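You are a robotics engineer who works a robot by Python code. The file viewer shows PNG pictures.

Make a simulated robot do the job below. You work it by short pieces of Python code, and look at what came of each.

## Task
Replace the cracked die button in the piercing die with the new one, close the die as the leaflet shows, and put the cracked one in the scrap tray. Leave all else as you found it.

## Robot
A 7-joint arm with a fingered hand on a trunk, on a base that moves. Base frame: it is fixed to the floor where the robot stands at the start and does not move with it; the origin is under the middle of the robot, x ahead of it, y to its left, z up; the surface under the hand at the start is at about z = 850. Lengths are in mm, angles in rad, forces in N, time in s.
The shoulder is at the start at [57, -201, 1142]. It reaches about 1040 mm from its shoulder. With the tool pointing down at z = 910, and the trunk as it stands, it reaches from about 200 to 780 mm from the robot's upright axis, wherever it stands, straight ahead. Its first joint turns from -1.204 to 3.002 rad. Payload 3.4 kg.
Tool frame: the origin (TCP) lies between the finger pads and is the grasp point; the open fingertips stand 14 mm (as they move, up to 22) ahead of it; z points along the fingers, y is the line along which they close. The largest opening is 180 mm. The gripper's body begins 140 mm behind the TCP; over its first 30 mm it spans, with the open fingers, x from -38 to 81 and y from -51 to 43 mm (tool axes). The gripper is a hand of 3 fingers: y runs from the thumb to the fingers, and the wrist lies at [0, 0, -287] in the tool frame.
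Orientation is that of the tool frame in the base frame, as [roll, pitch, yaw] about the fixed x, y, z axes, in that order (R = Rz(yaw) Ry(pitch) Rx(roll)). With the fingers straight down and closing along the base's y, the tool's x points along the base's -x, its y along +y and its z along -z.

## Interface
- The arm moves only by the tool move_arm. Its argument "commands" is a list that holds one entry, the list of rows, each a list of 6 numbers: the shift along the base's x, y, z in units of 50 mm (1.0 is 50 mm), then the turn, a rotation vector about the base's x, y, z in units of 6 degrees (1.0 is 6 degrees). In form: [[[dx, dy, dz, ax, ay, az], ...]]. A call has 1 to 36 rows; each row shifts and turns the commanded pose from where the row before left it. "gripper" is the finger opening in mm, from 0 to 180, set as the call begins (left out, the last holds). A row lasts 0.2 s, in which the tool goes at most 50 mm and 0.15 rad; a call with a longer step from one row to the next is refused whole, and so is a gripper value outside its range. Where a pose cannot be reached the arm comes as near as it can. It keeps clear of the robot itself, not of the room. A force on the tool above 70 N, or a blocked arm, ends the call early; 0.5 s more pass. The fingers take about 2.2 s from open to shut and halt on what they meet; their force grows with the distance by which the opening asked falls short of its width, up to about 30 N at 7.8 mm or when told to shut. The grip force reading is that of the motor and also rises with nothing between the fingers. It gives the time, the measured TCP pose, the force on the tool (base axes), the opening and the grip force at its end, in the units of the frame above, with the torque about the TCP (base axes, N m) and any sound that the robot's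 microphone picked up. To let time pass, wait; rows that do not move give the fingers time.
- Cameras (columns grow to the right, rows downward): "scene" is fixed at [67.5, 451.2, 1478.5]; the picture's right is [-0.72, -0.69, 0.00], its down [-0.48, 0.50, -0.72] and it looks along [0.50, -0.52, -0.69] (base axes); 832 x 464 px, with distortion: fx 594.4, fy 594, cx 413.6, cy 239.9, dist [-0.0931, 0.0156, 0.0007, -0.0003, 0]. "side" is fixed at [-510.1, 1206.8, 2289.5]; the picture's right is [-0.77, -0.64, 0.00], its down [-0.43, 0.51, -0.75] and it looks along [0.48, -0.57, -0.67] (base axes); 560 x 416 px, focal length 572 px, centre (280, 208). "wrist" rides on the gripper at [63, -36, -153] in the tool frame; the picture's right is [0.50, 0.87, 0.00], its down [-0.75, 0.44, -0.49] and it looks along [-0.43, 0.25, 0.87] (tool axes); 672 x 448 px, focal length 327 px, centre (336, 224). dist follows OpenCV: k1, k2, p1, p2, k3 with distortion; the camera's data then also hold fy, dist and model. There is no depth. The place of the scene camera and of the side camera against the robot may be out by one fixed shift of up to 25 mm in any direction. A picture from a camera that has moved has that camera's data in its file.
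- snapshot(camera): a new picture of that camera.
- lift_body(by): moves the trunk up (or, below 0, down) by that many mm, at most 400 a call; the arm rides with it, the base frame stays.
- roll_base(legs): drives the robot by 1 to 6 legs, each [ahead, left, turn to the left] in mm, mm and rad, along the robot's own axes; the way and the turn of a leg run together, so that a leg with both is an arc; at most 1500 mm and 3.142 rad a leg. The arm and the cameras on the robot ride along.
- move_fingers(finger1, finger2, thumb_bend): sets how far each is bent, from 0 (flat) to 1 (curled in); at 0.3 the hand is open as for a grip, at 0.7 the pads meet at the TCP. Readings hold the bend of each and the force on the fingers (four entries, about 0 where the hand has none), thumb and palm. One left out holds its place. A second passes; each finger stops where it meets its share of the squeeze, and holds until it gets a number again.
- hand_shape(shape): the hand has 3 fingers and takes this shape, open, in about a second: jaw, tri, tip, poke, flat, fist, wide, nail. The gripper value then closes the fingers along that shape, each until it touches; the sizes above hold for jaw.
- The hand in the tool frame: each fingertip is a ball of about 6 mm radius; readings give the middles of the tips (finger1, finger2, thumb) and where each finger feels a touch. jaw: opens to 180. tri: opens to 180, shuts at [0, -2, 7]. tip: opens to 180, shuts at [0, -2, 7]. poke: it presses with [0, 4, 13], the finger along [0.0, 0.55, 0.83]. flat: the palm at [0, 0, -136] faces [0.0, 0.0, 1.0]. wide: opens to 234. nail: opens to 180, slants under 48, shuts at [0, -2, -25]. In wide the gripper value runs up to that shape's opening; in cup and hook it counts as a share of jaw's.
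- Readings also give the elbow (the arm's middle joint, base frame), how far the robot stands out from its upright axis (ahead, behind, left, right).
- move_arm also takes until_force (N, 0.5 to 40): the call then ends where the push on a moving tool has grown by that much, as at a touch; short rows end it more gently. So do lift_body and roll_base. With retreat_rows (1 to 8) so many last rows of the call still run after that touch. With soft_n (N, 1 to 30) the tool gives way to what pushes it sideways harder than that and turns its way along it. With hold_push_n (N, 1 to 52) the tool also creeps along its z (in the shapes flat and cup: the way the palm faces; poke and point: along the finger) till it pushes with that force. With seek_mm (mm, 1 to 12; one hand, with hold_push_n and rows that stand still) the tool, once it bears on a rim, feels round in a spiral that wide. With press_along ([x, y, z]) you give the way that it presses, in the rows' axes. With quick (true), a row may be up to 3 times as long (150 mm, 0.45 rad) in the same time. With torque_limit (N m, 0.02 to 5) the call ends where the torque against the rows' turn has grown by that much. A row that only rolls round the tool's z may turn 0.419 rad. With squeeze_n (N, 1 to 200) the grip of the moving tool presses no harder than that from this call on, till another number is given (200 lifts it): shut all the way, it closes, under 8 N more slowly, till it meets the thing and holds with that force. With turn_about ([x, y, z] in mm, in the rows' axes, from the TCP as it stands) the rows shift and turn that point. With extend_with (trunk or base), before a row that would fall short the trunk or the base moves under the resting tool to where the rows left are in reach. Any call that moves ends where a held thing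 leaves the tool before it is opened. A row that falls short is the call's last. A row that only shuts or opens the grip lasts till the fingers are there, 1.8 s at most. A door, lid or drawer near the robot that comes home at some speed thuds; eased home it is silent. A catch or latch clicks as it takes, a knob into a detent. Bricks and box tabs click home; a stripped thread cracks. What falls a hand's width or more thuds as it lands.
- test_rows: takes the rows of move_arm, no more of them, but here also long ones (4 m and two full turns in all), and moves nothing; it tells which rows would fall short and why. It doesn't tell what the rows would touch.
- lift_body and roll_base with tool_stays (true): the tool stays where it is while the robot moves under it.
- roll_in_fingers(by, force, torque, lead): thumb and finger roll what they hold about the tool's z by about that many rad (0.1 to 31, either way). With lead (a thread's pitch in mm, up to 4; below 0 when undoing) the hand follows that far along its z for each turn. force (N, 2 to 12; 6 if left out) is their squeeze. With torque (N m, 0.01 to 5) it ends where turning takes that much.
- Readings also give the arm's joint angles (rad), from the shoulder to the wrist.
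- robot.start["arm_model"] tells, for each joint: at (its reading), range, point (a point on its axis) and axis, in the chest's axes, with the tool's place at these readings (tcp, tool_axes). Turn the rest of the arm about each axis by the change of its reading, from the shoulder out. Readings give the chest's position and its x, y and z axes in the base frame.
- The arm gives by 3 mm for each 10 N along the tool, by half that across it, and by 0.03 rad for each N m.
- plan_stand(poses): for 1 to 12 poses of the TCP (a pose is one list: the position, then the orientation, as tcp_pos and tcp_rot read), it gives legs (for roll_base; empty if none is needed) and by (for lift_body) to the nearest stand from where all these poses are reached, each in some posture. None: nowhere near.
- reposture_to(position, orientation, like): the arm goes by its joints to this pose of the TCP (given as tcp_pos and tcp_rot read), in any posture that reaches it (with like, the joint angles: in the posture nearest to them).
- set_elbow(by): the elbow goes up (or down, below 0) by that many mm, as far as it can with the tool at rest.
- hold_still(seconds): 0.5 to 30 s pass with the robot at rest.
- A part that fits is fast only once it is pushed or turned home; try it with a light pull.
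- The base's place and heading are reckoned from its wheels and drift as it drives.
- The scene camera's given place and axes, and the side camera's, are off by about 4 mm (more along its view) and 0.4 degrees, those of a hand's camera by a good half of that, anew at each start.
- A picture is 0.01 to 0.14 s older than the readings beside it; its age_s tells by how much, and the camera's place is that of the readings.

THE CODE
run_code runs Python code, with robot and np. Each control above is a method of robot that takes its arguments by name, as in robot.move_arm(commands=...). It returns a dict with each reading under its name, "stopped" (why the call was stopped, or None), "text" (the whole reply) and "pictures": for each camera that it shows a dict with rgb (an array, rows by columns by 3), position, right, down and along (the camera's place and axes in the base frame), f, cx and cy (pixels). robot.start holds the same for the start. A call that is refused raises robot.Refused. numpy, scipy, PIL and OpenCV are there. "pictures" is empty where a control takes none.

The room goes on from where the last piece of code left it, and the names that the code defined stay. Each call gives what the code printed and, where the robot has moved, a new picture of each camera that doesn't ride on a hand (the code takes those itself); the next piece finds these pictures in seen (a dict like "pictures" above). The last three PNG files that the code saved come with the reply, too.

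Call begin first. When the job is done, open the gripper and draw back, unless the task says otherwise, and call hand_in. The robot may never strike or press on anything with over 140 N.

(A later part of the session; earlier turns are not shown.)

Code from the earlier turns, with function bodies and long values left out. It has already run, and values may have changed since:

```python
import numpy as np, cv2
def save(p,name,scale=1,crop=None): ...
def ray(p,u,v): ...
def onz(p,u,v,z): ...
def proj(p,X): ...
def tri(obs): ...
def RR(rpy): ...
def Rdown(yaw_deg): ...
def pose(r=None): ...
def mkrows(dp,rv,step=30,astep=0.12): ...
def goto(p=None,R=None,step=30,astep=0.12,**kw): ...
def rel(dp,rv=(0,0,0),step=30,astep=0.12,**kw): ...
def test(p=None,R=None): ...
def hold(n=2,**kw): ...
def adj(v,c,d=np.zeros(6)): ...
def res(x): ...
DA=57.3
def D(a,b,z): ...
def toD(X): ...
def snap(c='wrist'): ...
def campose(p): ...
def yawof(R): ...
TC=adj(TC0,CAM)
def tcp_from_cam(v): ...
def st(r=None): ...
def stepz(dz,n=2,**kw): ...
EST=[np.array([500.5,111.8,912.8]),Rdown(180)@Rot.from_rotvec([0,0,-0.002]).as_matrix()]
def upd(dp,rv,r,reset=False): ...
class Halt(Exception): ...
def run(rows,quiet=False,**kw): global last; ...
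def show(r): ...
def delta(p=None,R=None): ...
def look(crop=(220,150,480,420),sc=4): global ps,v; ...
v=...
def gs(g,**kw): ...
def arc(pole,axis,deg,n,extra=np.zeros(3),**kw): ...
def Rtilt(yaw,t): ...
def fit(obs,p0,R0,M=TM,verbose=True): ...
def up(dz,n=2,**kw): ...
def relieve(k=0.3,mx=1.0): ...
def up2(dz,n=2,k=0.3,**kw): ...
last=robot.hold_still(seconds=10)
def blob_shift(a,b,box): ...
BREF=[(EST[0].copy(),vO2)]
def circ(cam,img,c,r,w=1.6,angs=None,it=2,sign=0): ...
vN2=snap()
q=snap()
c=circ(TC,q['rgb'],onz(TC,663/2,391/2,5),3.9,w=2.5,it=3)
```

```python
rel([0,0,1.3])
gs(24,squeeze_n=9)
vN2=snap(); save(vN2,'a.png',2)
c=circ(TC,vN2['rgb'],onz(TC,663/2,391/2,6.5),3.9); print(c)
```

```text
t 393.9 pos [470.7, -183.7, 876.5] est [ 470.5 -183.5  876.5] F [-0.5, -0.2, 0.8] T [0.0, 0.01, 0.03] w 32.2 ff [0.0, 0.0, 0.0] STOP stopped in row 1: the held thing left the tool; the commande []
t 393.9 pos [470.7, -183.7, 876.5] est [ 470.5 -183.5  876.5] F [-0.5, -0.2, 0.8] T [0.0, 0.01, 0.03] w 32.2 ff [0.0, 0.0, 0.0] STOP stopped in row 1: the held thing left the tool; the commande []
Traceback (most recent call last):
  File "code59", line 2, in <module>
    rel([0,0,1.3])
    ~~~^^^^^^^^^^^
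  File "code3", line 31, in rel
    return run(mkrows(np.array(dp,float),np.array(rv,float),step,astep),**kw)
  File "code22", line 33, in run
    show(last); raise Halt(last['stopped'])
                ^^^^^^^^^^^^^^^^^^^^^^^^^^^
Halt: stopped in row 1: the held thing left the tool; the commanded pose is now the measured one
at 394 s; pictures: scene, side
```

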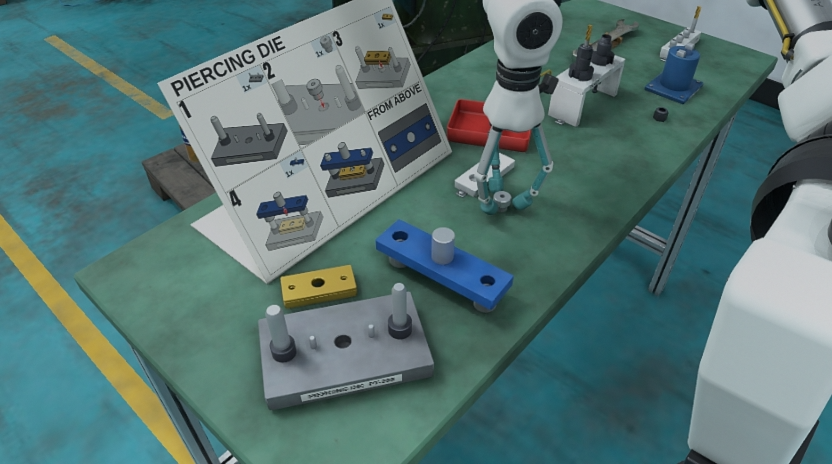

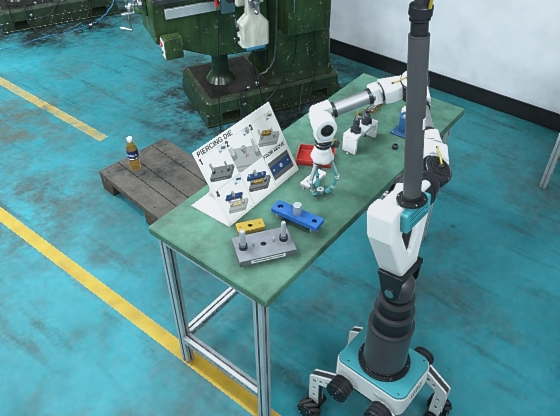

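```python
gs(40)
rel([0,0,878.7-EST[0][2]]); hold(2)
q=snap(); c=circ(TC,q['rgb'],onz(TC,663/2,391/2,6.5),3.9,w=2.5,it=3); print(c,tcp_from_cam(q))
gs(24,squeeze_n=9)
vN2=snap(); save(vN2,'a.png',2)
c=circ(TC,vN2['rgb'],onz(TC,663/2,391/2,6.5),3.9); print(c)
```

```text
40 w 39.7 gf 0.0 ff [0.1, 0.0, 0.0] F [-0.55, 0.22, -0.18] [[22.9, 13.4, 7.9], [-23.4, 13.5, 7.8], [-0.3, -26.4, 6.6]] None
t 395.8 pos [470.4, -183.8, 880.4] est [ 470.5 -183.6  879.3] F [-0.2, -0.2, 0.7] T [-0.03, 0.0, 0.03] w 39.7 ff [0.1, 0.0, 0.0]  []
t 396.3 pos [470.7, -183.8, 880.6] est [ 470.5 -183.6  879.3] F [0.09, -0.07, 0.35] T [0.02, -0.03, 0.0] w 39.7 ff [0.0, 0.1, 0.1]  []
(array([-1.34,  0.98,  6.5 ]), np.float64(4.093178976494395), 0.026968234124099766, 60) (array([ 470.6 , -184.51,  880.12]), array([ 0.41,  3.3 , -0.29]))
24 w 27.6 gf 9.3 ff [7.5, 7.5, 7.0] F [0.0, 0.29, 0.06] [[15.0, 10.0, 6.3], [-14.9, 9.0, 7.0], [0.4, -17.9, 6.2]] [[12.2, 6.8, 6.4], [-12.5, 7.5, 7.4], [0.0, -13.8, 6.5]]
(array([-1.03,  0.99,  6.5 ]), np.float64(4.1049049782218825), 0.0313360581984079, 60)
at 398 s; pictures: scene, side, a.png
```

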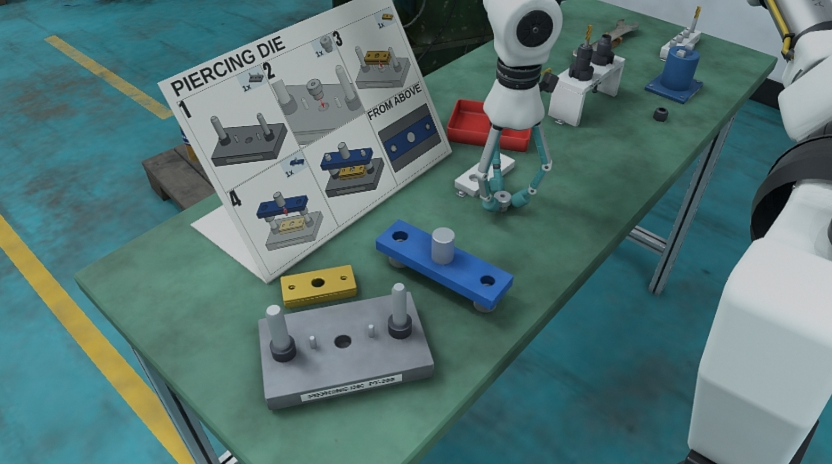

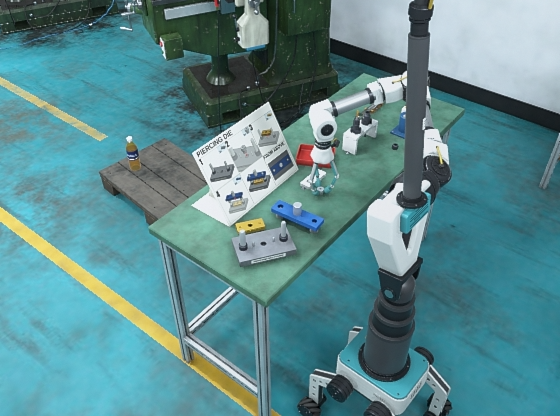

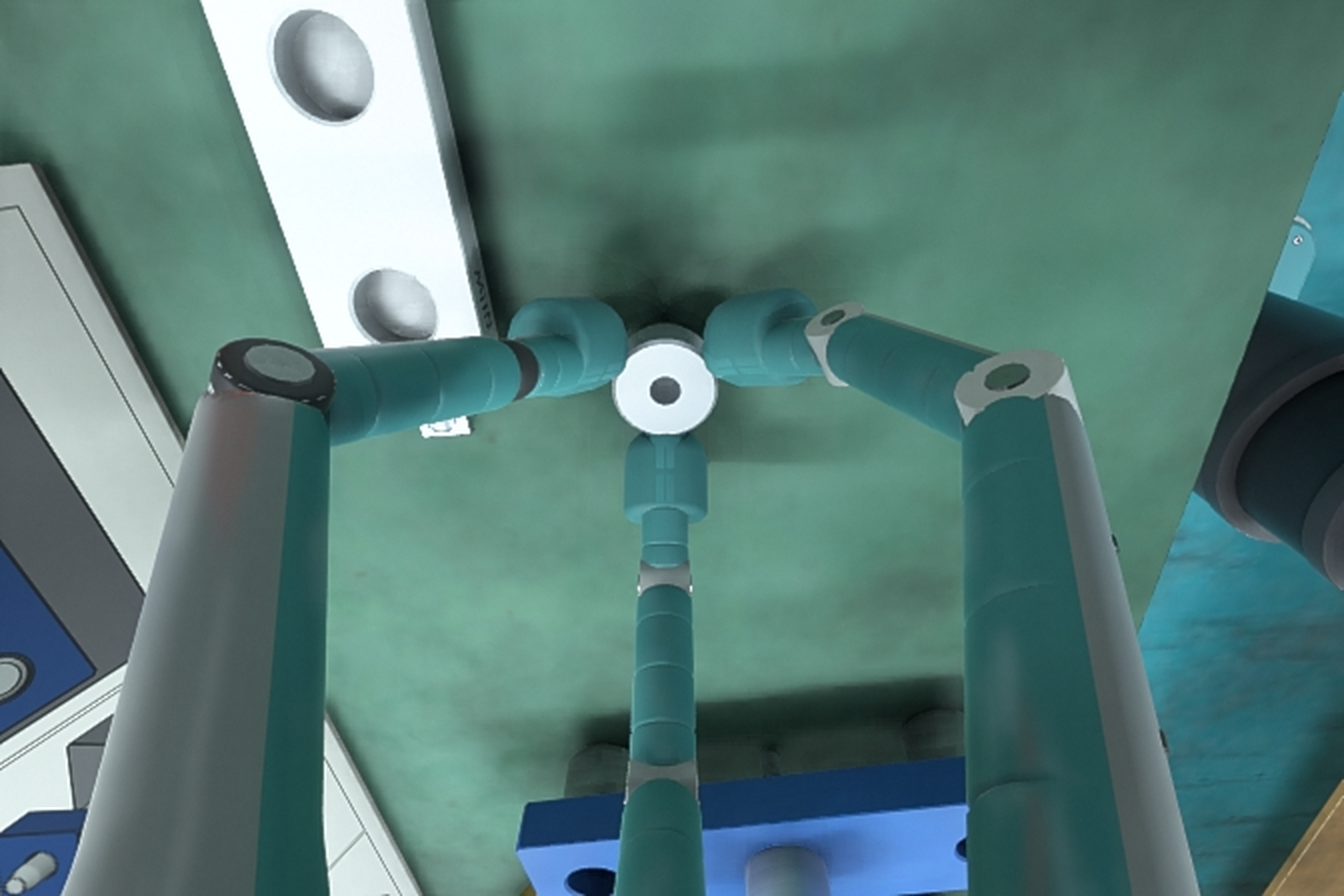

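```python
up(4); 
last=robot.hold_still(seconds=3)
print(blob_shift(vN2,snap(),(315,180,348,210)))
rel([0,0,1005-EST[0][2]],step=12)
p=BREF[-1][0].copy(); p[2]=1005
goto(p,Rdown(DA),step=18)
print(blob_shift(vN2,snap(),(315,180,348,210)))
goto(BREF[-1][0],Rdown(DA),step=8); hold(3)
look((220,170,460,430))
print(blob_shift(vN2,v,(315,180,348,210)))
ref=BREF[-1][1]
for n,b in dict(dR=(354,115,374,135),dL=(296,220,311,234),pR=(415,47,462,96),pL=(242,325,280,354)).items(): print(n,blob_shift(ref,v,b))
```

```text
t 399.1 pos [470.0, -183.7, 882.2] est [ 470.3 -183.6  883. ] F [-0.08, 0.27, -0.66] T [-0.02, -0.01, 0.01] w 27.6 ff [7.5, 7.5, 6.9]  []
    [[15.0, 10.0, 6.3], [-14.9, 9.0, 7.0], [0.4, -17.9, 6.2]]
[-0.24 -0.35  0.98]
t 405.1 pos [471.3, -183.2, 1006.0] est [ 470.5 -183.5 1005.2] F [0.5, -0.4, -0.5] T [0.0, 0.02, -0.01] w 27.6 ff [8.1, 8.1, 6.2]  []
t 409.9 pos [437.7, 182.8, 1004.9] est [ 437.8  181.9 1005. ] F [1.1, 0.1, -1.1] T [0.0, 0.01, 0.0] w 27.6 ff [8.0, 7.9, 6.1]  []
[-0.61 -0.32  0.98]
t 412.5 pos [438.1, 181.8, 924.3] est [437.9 181.7 923.4] F [-0.1, -0.3, -0.3] T [0.0, 0.01, 0.0] w 27.2 ff [7.7, 8.1, 6.5]  []
t 413.3 pos [438.2, 181.7, 924.1] est [437.9 181.7 923.4] F [-0.18, 0.13, -0.69] T [0.0, -0.05, 0.02] w 27.1 ff [7.9, 8.0, 6.4]  []
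[-2.13 -1.29  0.99]
dR [-1.02 -2.08  0.99]
dL [-1.   -1.86  0.99]
pR [-2.15 -2.99  0.99]
pL [-1.64 -2.08  0.99]
at 413 s; pictures: scene, side, w0.png, s.png
```

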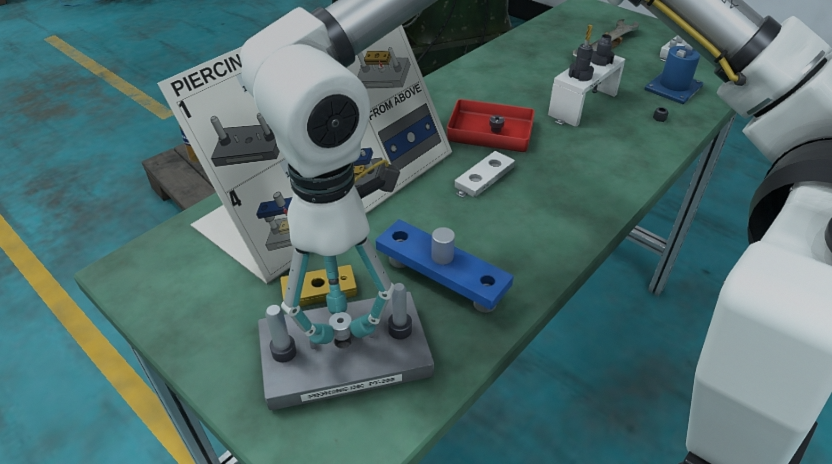

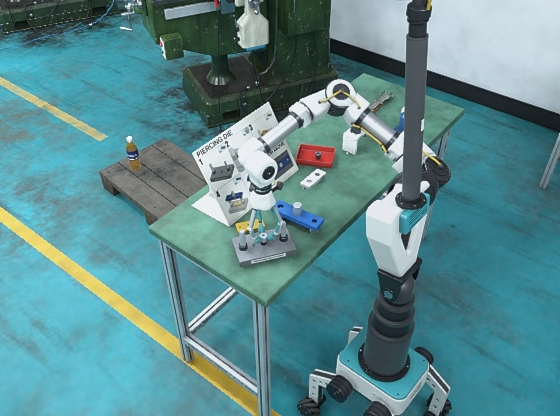

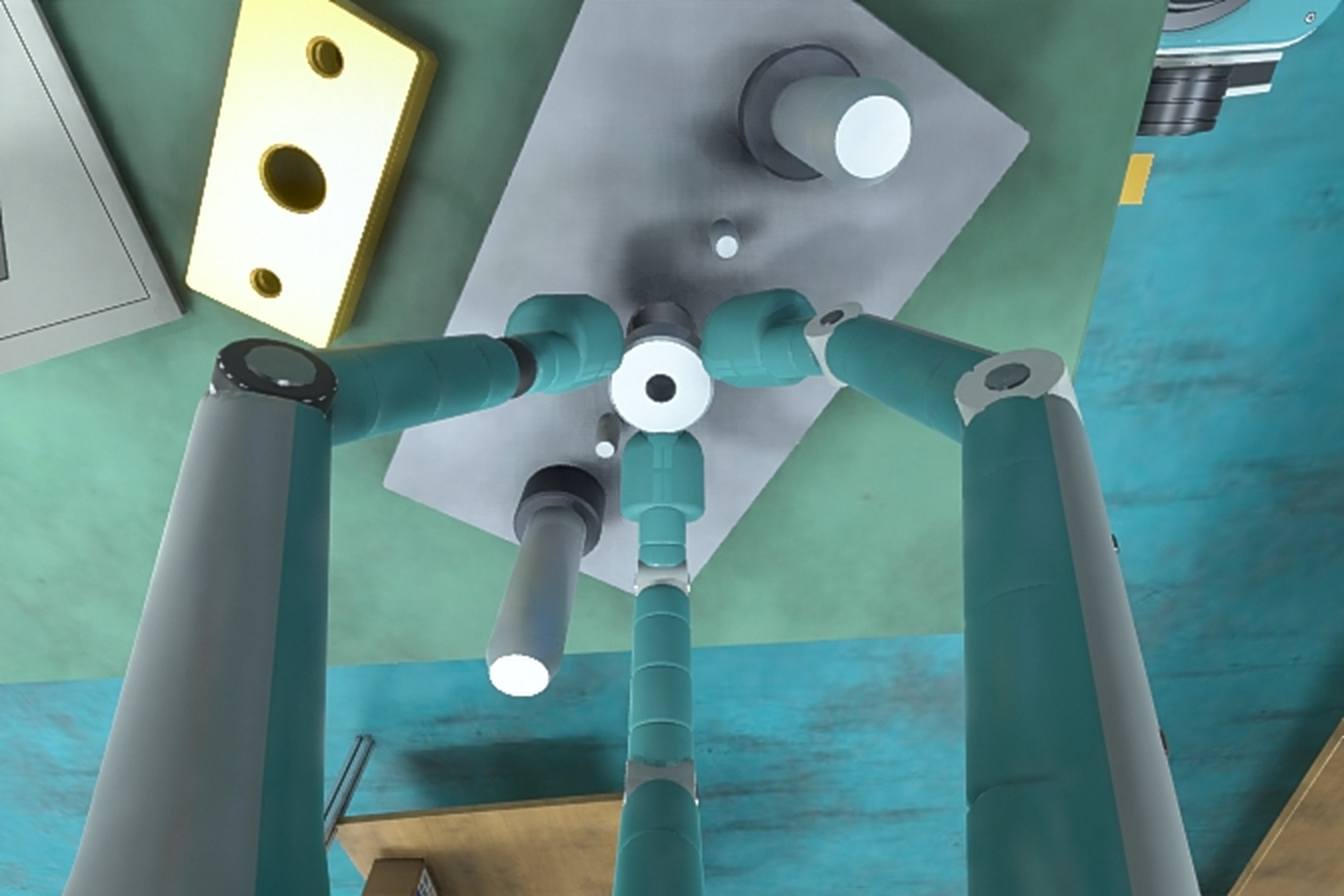

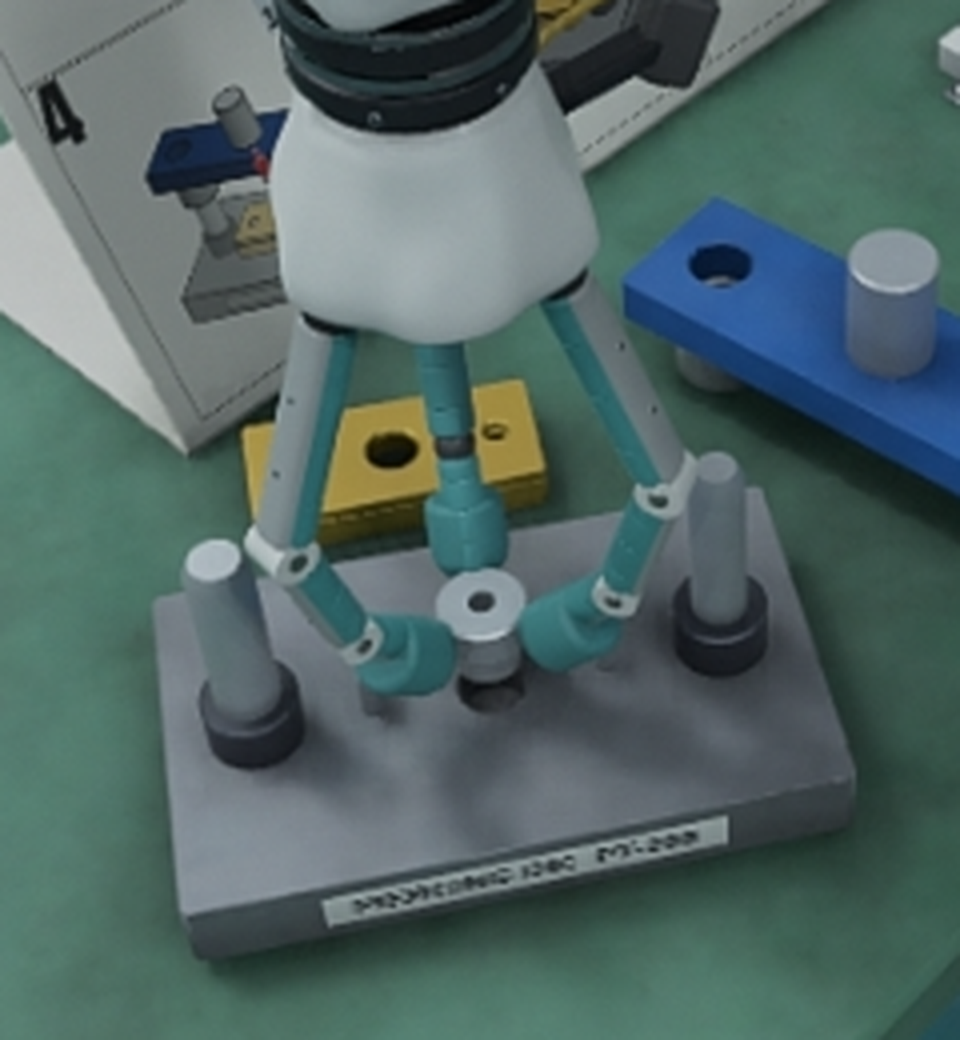

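```python
def die_in_tool(q,ztcp,guess=(-1.5,0.3)):
    zd=ztcp-893.0
    L=circ(TC,q['rgb'],[guess[0]-36.8,guess[1],zd],2.8,w=2.2,it=3,sign=-1); R_=circ(TC,q['rgb'],[guess[0]+36.8,guess[1],zd],2.8,w=2.2,it=3,sign=-1)
    return L[0],R_[0],(L[1],R_[1])
def btn_err(q,ztcp,g=(-1,0.)):
    L,R_,rr=die_in_tool(q,ztcp); b=circ(TC,q['rgb'],[g[0],g[1],6.5],4.0,w=2.5,it=3)[0]
    m=(L+R_)/2
    print('z %.1f'%ztcp,'sp %.2f'%np.linalg.norm(L-R_),'r',np.round(rr,2),'mid',m[:2],'btn',b[:2],'btn-mid',(b-m)[:2])
    return (b-m)[:2]
for p,q in BREF: btn_err(q,p[2])
print('now'); e=btn_err(v,EST[0][2])
rel([0,0,913-EST[0][2]],step=3,until_force=3); hold(3)
q=snap(); e=btn_err(q,EST[0][2])
```

```text
z 894.9 sp 74.20 r [2.98 2.98] mid [-1.93  0.14] btn [-1.68  0.41] btn-mid [0.25 0.27]
z 897.6 sp 74.31 r [3.02 3.  ] mid [-1.93  0.11] btn [-1.65  0.45] btn-mid [0.28 0.34]
z 900.7 sp 74.08 r [3.01 2.95] mid [-1.33 -0.28] btn [-1.5  -0.11] btn-mid [-0.17  0.16]
z 904.9 sp 73.73 r [2.93 2.91] mid [-1.04 -0.08] btn [-1.68 -0.03] btn-mid [-0.65  0.05]
z 909.9 sp 73.90 r [2.94 2.92] mid [-0.67  0.02] btn [-1.46 -0.29] btn-mid [-0.79 -0.3 ]
z 915.1 sp 74.10 r [2.97 2.92] mid [-1.39 -0.16] btn [-1.72  0.08] btn-mid [-0.32  0.24]
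z 923.2 sp 73.78 r [2.94 2.92] mid [-2.13  0.59] btn [-1.82 -0.14] btn-mid [ 0.31 -0.72]
now
z 923.4 sp 73.67 r [2.96 2.93] mid [-1.44 -0.51] btn [-0.97 -0.37] btn-mid [0.47 0.14]
t 414.8 pos [436.7, 185.2, 913.8] est [437.7 182.4 913.2] F [0.0, 0.0, -0.3] T [-0.01, 0.01, -0.01] w 26.9 ff [7.6, 7.7, 6.6]  []
t 415.5 pos [436.9, 184.9, 914.1] est [437.7 182.4 913.2] F [-0.17, -0.19, -0.81] T [-0.01, -0.01, -0.02] w 26.9 ff [7.7, 7.7, 6.6]  []
z 913.2 sp 73.26 r [2.94 2.91] mid [-0.19 -2.03] btn [-0.83 -0.28] btn-mid [-0.64  1.76]
at 416 s; pictures: scene, side
```

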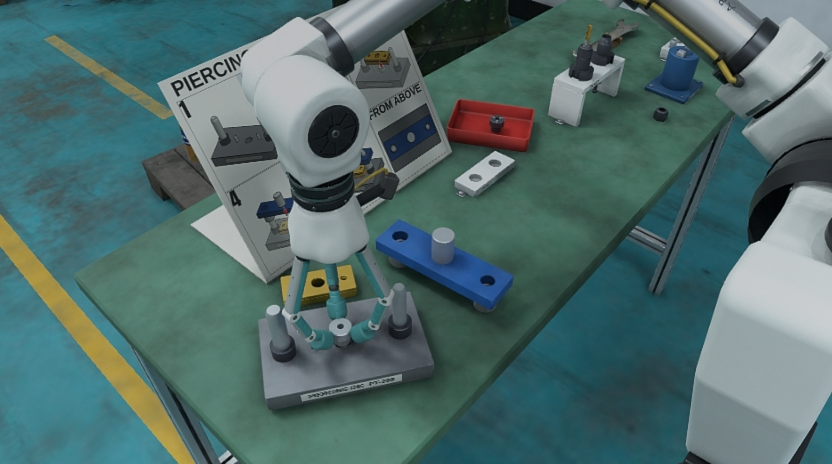

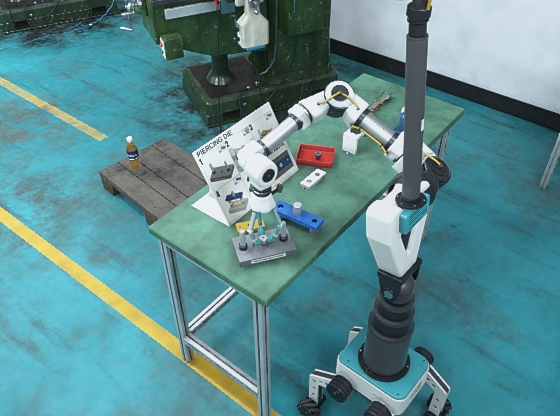

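```python
def btn_err(q,ztcp,g=(-1,0.)):
    L,R_,rr=die_in_tool(q,ztcp); b=circ(TC,q['rgb'],[g[0],g[1],6.5],4.0,w=2.5,it=3)[0]
    s=74.05/np.linalg.norm(L-R_); C=TC['position']
    m=C+s*((L+R_)/2-C)
    print('z %.1f'%ztcp,'zimg %.1f'%(m[2]+893),'mid',m[:2],'btn',b[:2],'btn-mid',(b-m)[:2])
    return (b-m)[:2],m[2]+893
for p,q in BREF: btn_err(q,p[2])
print('now')
for i in range(4):
    e,zi=btn_err(snap(),EST[0][2])
    if np.linalg.norm(e)<0.4: break
    rel(EST[1]@np.r_[-e*0.8,0],quiet=True); hold(3,quiet=True)
r=rel([0,0,-8],step=1,until_force=2.5); hold(3)
q=snap(); btn_err(q,EST[0][2]); look((260,230,420,400),6)
```

```text
z 894.9 zimg 894.6 mid [-1.8   0.07] btn [-1.68  0.41] btn-mid [0.12 0.34]
z 897.6 zimg 897.0 mid [-1.71 -0.  ] btn [-1.65  0.45] btn-mid [0.06 0.45]
z 900.7 zimg 900.6 mid [-1.3  -0.29] btn [-1.5  -0.11] btn-mid [-0.2   0.18]
z 904.9 zimg 905.6 mid [-1.31  0.07] btn [-1.68 -0.03] btn-mid [-0.37 -0.09]
z 909.9 zimg 910.3 mid [-0.8   0.08] btn [-1.46 -0.29] btn-mid [-0.67 -0.37]
z 915.1 zimg 915.0 mid [-1.35 -0.18] btn [-1.72  0.08] btn-mid [-0.36  0.26]
z 923.2 zimg 923.9 mid [-2.36  0.71] btn [-1.82 -0.14] btn-mid [ 0.54 -0.84]
now
z 913.2 zimg 915.0 mid [-0.87 -1.69] btn [-0.83 -0.28] btn-mid [0.04 1.41]
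z 913.3 zimg 914.8 mid [-0.8  -1.13] btn [-0.83 -0.28] btn-mid [-0.03  0.85]
z 913.5 zimg 915.0 mid [-1.76 -0.51] btn [-0.85 -0.18] btn-mid [0.91 0.32]
z 913.7 zimg 914.9 mid [-0.72  0.14] btn [-0.88 -0.06] btn-mid [-0.16 -0.19]
t 421.5 pos [438.5, 182.4, 908.4] est [438.8 182.5 908.4] F [-0.4, 0.7, 1.0] T [0.01, 0.0, 0.01] w 27.0 ff [8.3, 7.1, 6.4] STOP stopped in row 8: the force on the tool changed by as much a []
t 422.2 pos [438.6, 182.5, 908.4] est [438.8 182.5 908.4] F [-0.55, -0.48, -0.14] T [0.0, -0.01, 0.0] w 27.0 ff [8.3, 7.4, 6.6]  []
z 908.4 zimg 908.3 mid [-0.73  0.77] btn [-1.21  0.5 ] btn-mid [-0.47 -0.27]
at 422 s; pictures: scene, side, w0.png, s.png
```

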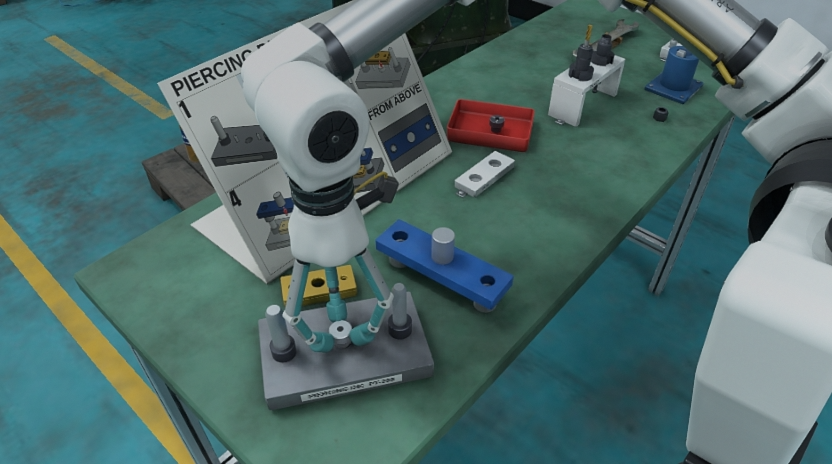

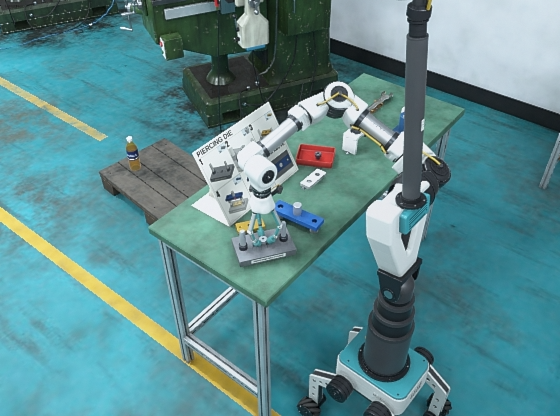

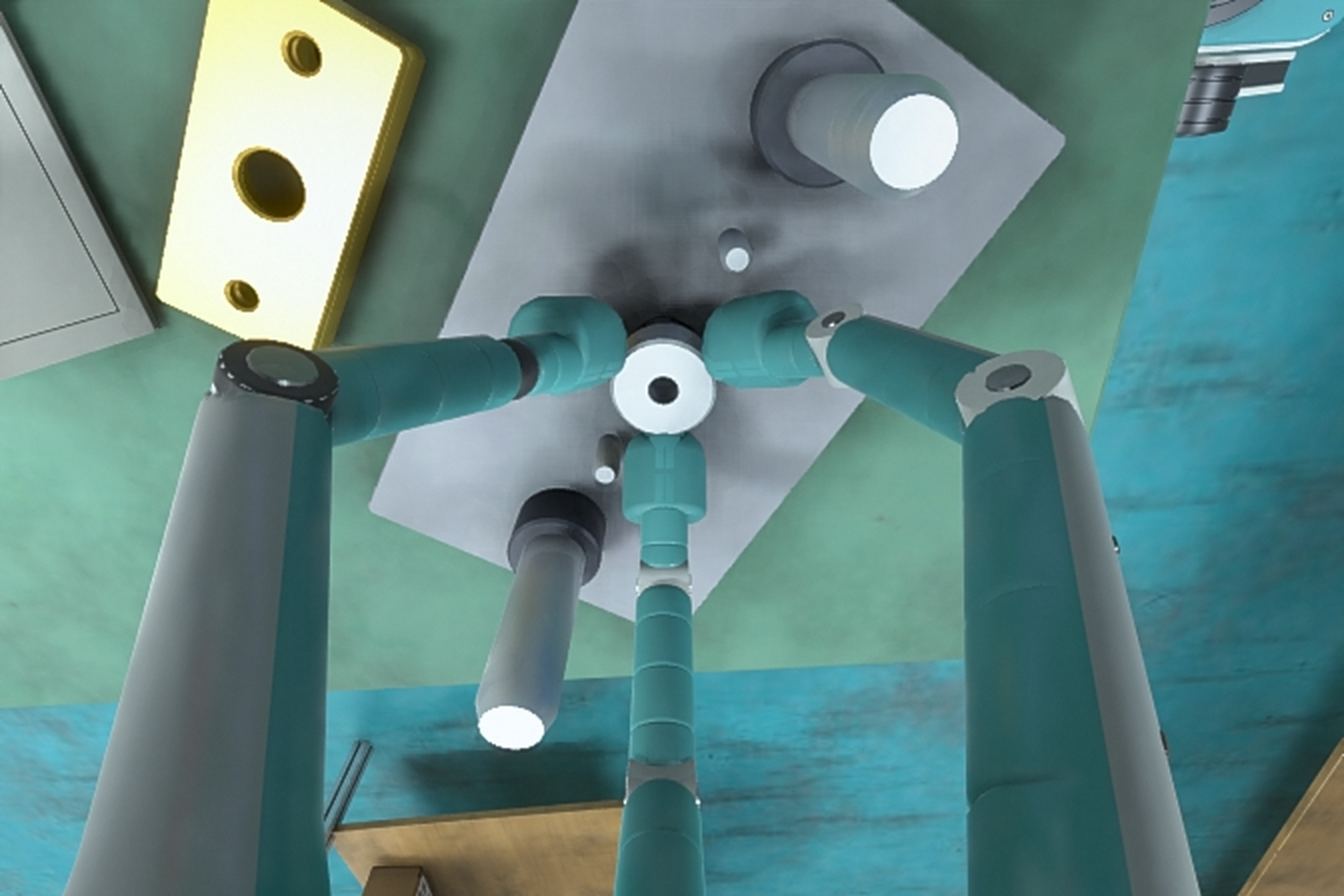

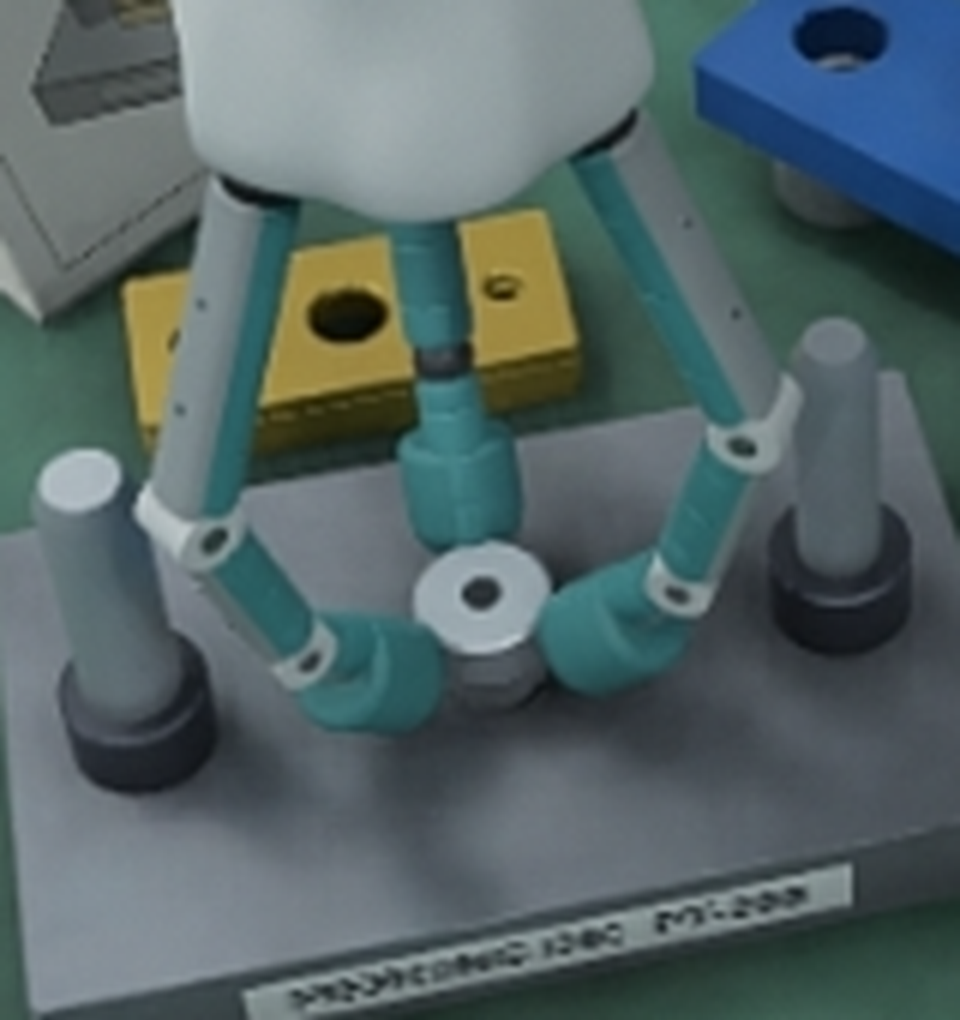

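```python
rel(EST[1]@np.array([0.7,0.4,0])); hold(2)
btn_err(snap(),EST[0][2])
r=rel([0,0,-4],step=0.8,until_force=3.5); hold(3)
q=snap(); btn_err(q,EST[0][2]); look((260,230,420,400),6)
```

```text
t 422.8 pos [438.4, 181.9, 908.3] est [438.2 182.1 908.4] F [-0.3, 0.8, -0.6] T [-0.01, 0.01, -0.02] w 27.0 ff [8.1, 7.4, 6.6]  []
t 423.2 pos [437.7, 181.6, 907.8] est [438.2 182.1 908.4] F [0.05, -0.04, -0.78] T [-0.01, 0.02, 0.0] w 27.0 ff [8.0, 7.4, 6.7]  []
z 908.4 zimg 908.1 mid [-1.56  0.96] btn [-1.17  0.4 ] btn-mid [ 0.39 -0.56]
t 424.6 pos [436.6, 182.2, 903.5] est [437.8 182.1 904.1] F [-0.7, -0.6, -1.0] T [-0.04, -0.01, 0.01] w 26.9 ff [8.3, 7.7, 6.2]  []
t 425.3 pos [436.5, 182.2, 903.3] est [437.8 182.1 904.1] F [-0.36, 0.14, -0.79] T [0.01, 0.02, 0.0] w 26.9 ff [8.2, 7.7, 6.1]  []
z 904.1 zimg 903.4 mid [-1.82  1.84] btn [-1.13  0.7 ] btn-mid [ 0.69 -1.14]
at 425 s; pictures: scene, side, w0.png, s.png
```

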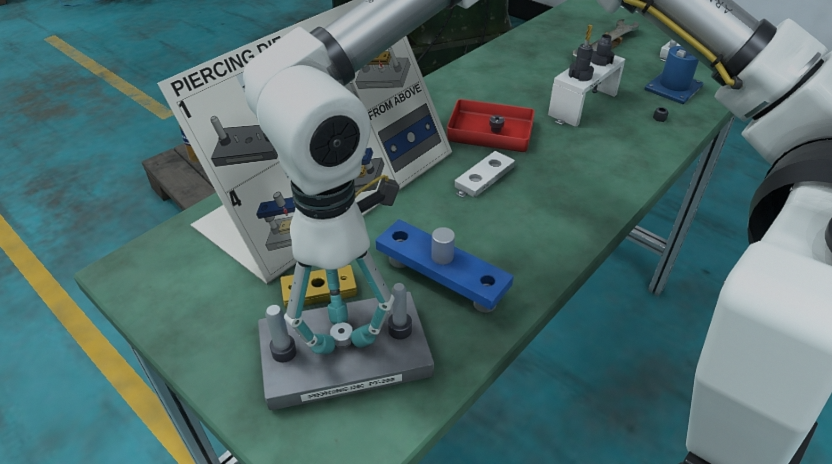

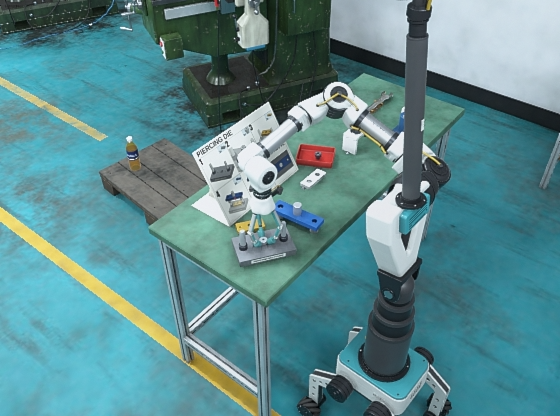

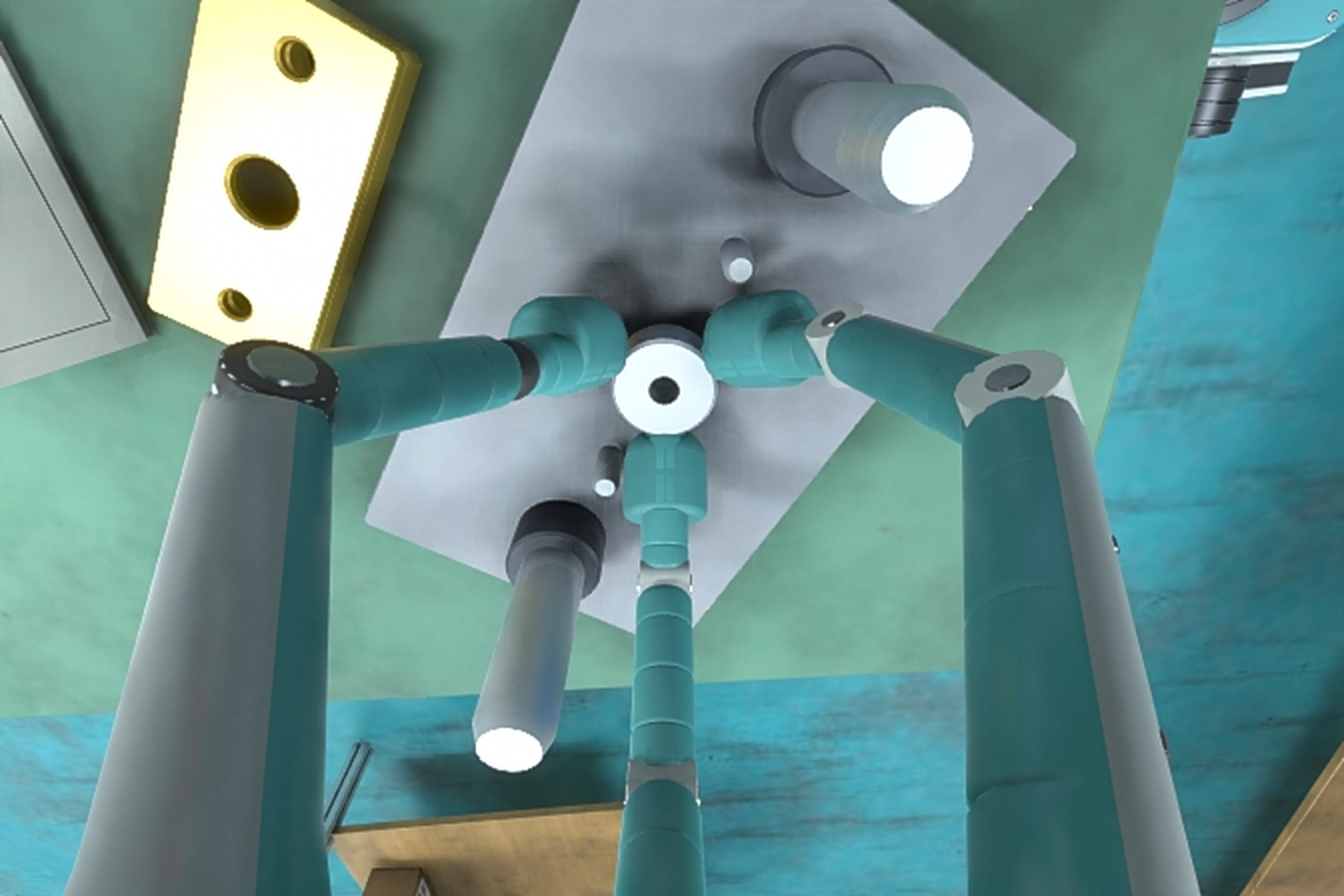

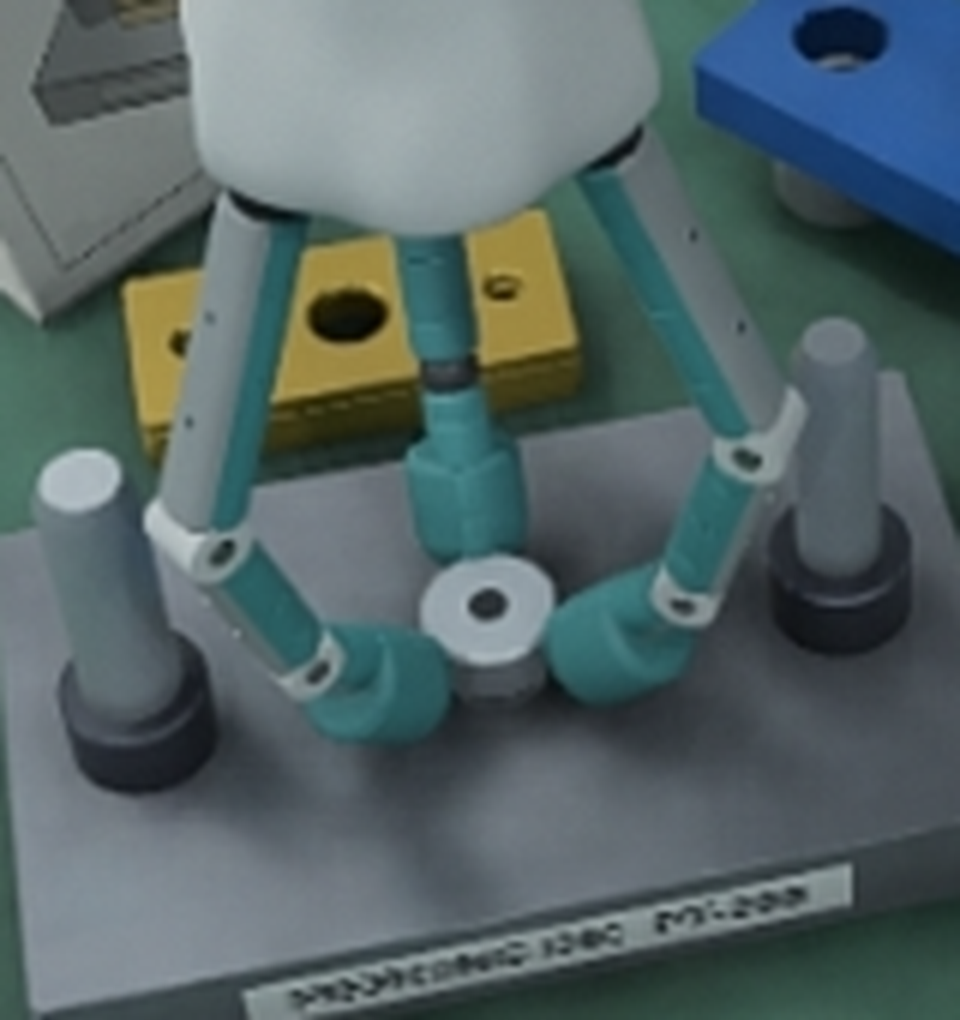

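```python
r=rel(EST[1]@np.array([-0.4,0.7,0])+np.array([0,0,-5]),step=1,until_force=4); hold(3)
btn_err(snap(),EST[0][2])
r=rel([0,0,-8],step=1,until_force=4); hold(3); print(last.get('touch'))
btn_err(snap(),EST[0][2])
```

```text
t 426.9 pos [438.6, 182.5, 897.7] est [437.6 182.7 898.9] F [0.8, -1.5, -0.5] T [-0.01, -0.04, -0.01] w 26.5 ff [8.1, 7.2, 7.3]  []
t 427.6 pos [438.5, 182.5, 897.6] est [437.6 182.7 898.9] F [0.47, -1.31, -0.38] T [-0.01, -0.02, 0.01] w 26.5 ff [8.3, 7.2, 7.4]  []
z 898.9 zimg 898.6 mid [-1.41  0.48] btn [-0.98  0.42] btn-mid [ 0.44 -0.06]
t 429.9 pos [438.0, 181.4, 894.6] est [437.8 182.3 894.6] F [1.3, -0.5, 0.4] T [-0.03, 0.0, -0.02] w 27.0 ff [7.7, 7.6, 7.4] STOP stopped in row 8: the force on the tool changed by as much a []
t 430.7 pos [438.1, 181.4, 894.6] est [437.8 182.3 894.6] F [0.42, -0.55, 0.9] T [-0.01, 0.0, -0.01] w 27.0 ff [7.9, 7.7, 7.0]  []
[[12.0, 6.6, 6.4], [-12.0, 6.6, 6.8], [-0.3, -14.4, 5.9]]
z 894.6 zimg 895.4 mid [-1.82  0.46] btn [-1.07  0.39] btn-mid [ 0.75 -0.07]
at 431 s; pictures: scene, side
```

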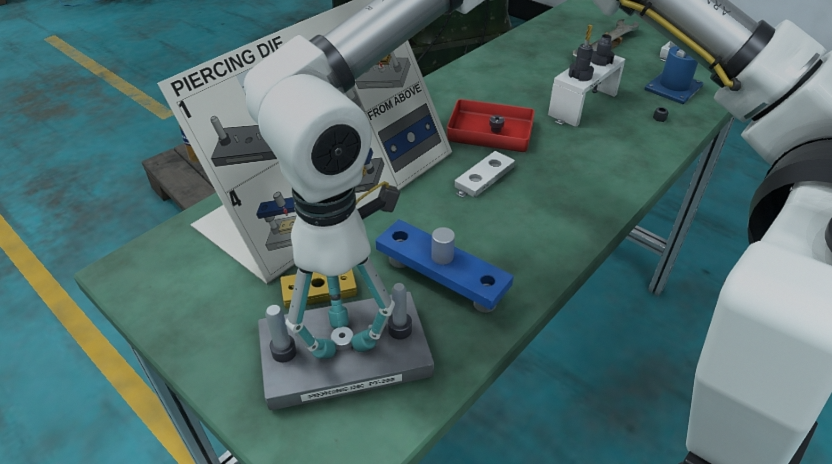

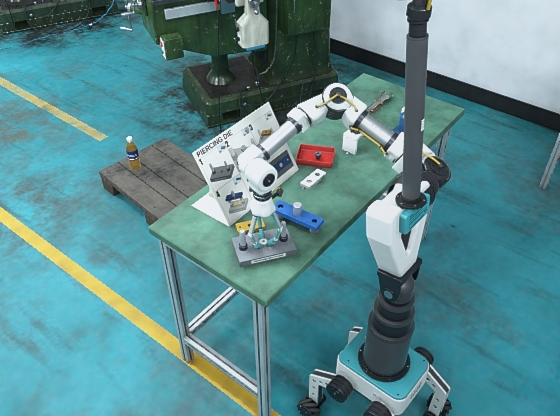

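```python
rel([0,0,0.5],quiet=True)
gs(40)
q=snap(); btn_err(q,EST[0][2]); save(q,'a.png',2)
rel([0,0,22],step=5)
gs(8)
r=rel([0,0,-16],step=1.5,until_force=2); hold(3)
for i in range(3):
    up(-1.3,1)
rel([0,0,17],step=5); gs(45)
look((260,230,420,400),6); btn_err(v,EST[0][2])
```

```text
40 w 41.2 gf 0.1 ff [0.0, 0.0, 0.0] F [-0.3, -0.4, 0.09] [[23.5, 12.5, 7.0], [-22.4, 12.9, 7.3], [0.1, -26.3, 7.1]] None
z 895.0 zimg 895.5 mid [-2.43 -0.48] btn [-1.35 -0.62] btn-mid [ 1.07 -0.14]
t 434.4 pos [436.7, 181.7, 916.4] est [437.5 181.9 916.8] F [0.6, 0.7, 0.5] T [0.02, 0.01, 0.01] w 41.2 ff [0.0, 0.0, 0.0]  []
8 w 7.1 gf 0.0 ff [0.0, 0.0, 0.1] F [-0.02, 0.19, 0.28] [[9.6, 4.2, 7.0], [-8.7, 4.9, 6.4], [0.0, -10.6, 7.2]] None
t 438.7 pos [436.6, 181.6, 906.3] est [437.2 181.8 906.3] F [-0.9, 0.5, 0.5] T [0.02, -0.03, 0.01] w 8.2 ff [0.1, 0.0, 0.0] STOP stopped in row 9: the force on the tool changed by as much a []
t 439.4 pos [436.6, 181.7, 906.4] est [437.2 181.8 906.3] F [-0.15, -0.02, 0.15] T [-0.01, -0.01, -0.02] w 8.2 ff [0.0, 0.0, 0.0]  []
t 440.3 pos [436.8, 181.5, 906.3] est [437.1 181.7 905.4] F [-0.39, 0.01, 1.52] T [0.01, 0.01, 0.02] w 8.3 ff [1.2, 0.4, 0.2]  []
    [[9.6, 4.2, 7.0], [-8.7, 4.9, 6.4], [0.0, -10.6, 7.2]]
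t 441.2 pos [436.6, 181.7, 906.1] est [437.  181.7 904.6] F [0.49, -0.66, 4.0] T [-0.04, 0.0, 0.0] w 8.7 ff [2.0, 0.2, 2.2]  []
    [[9.6, 4.2, 7.0], [-8.7, 4.9, 6.4], [-0.3, -11.5, 7.2]]
t 442.6 pos [436.7, 181.8, 906.0] est [436.9 181.7 903.9] F [0.73, -0.61, 6.29] T [0.02, 0.01, 0.01] w 7.4 ff [3.3, 3.5, 0.1]  []
    [[8.8, 4.1, 7.2], [-8.7, 4.9, 6.4], [-0.8, -10.0, 7.1]]
t 443.9 pos [437.6, 183.8, 919.9] est [437.1 182.1 920.7] F [-0.4, 0.8, -0.2] T [0.01, -0.04, -0.05] w 9.4 ff [0.0, 0.0, 0.1]  []
45 w 45.6 gf 0.0 ff [0.1, 0.1, 0.0] F [-0.02, 0.26, -0.05] [[24.9, 13.8, 7.1], [-24.8, 13.5, 6.9], [0.2, -29.7, 7.4]] None
z 920.7 zimg 921.9 mid [-0.93 -1.59] btn [-4.41 -0.08] btn-mid [-3.48  1.51]
at 446 s; pictures: scene, side, a.png, w0.png, s.png
```

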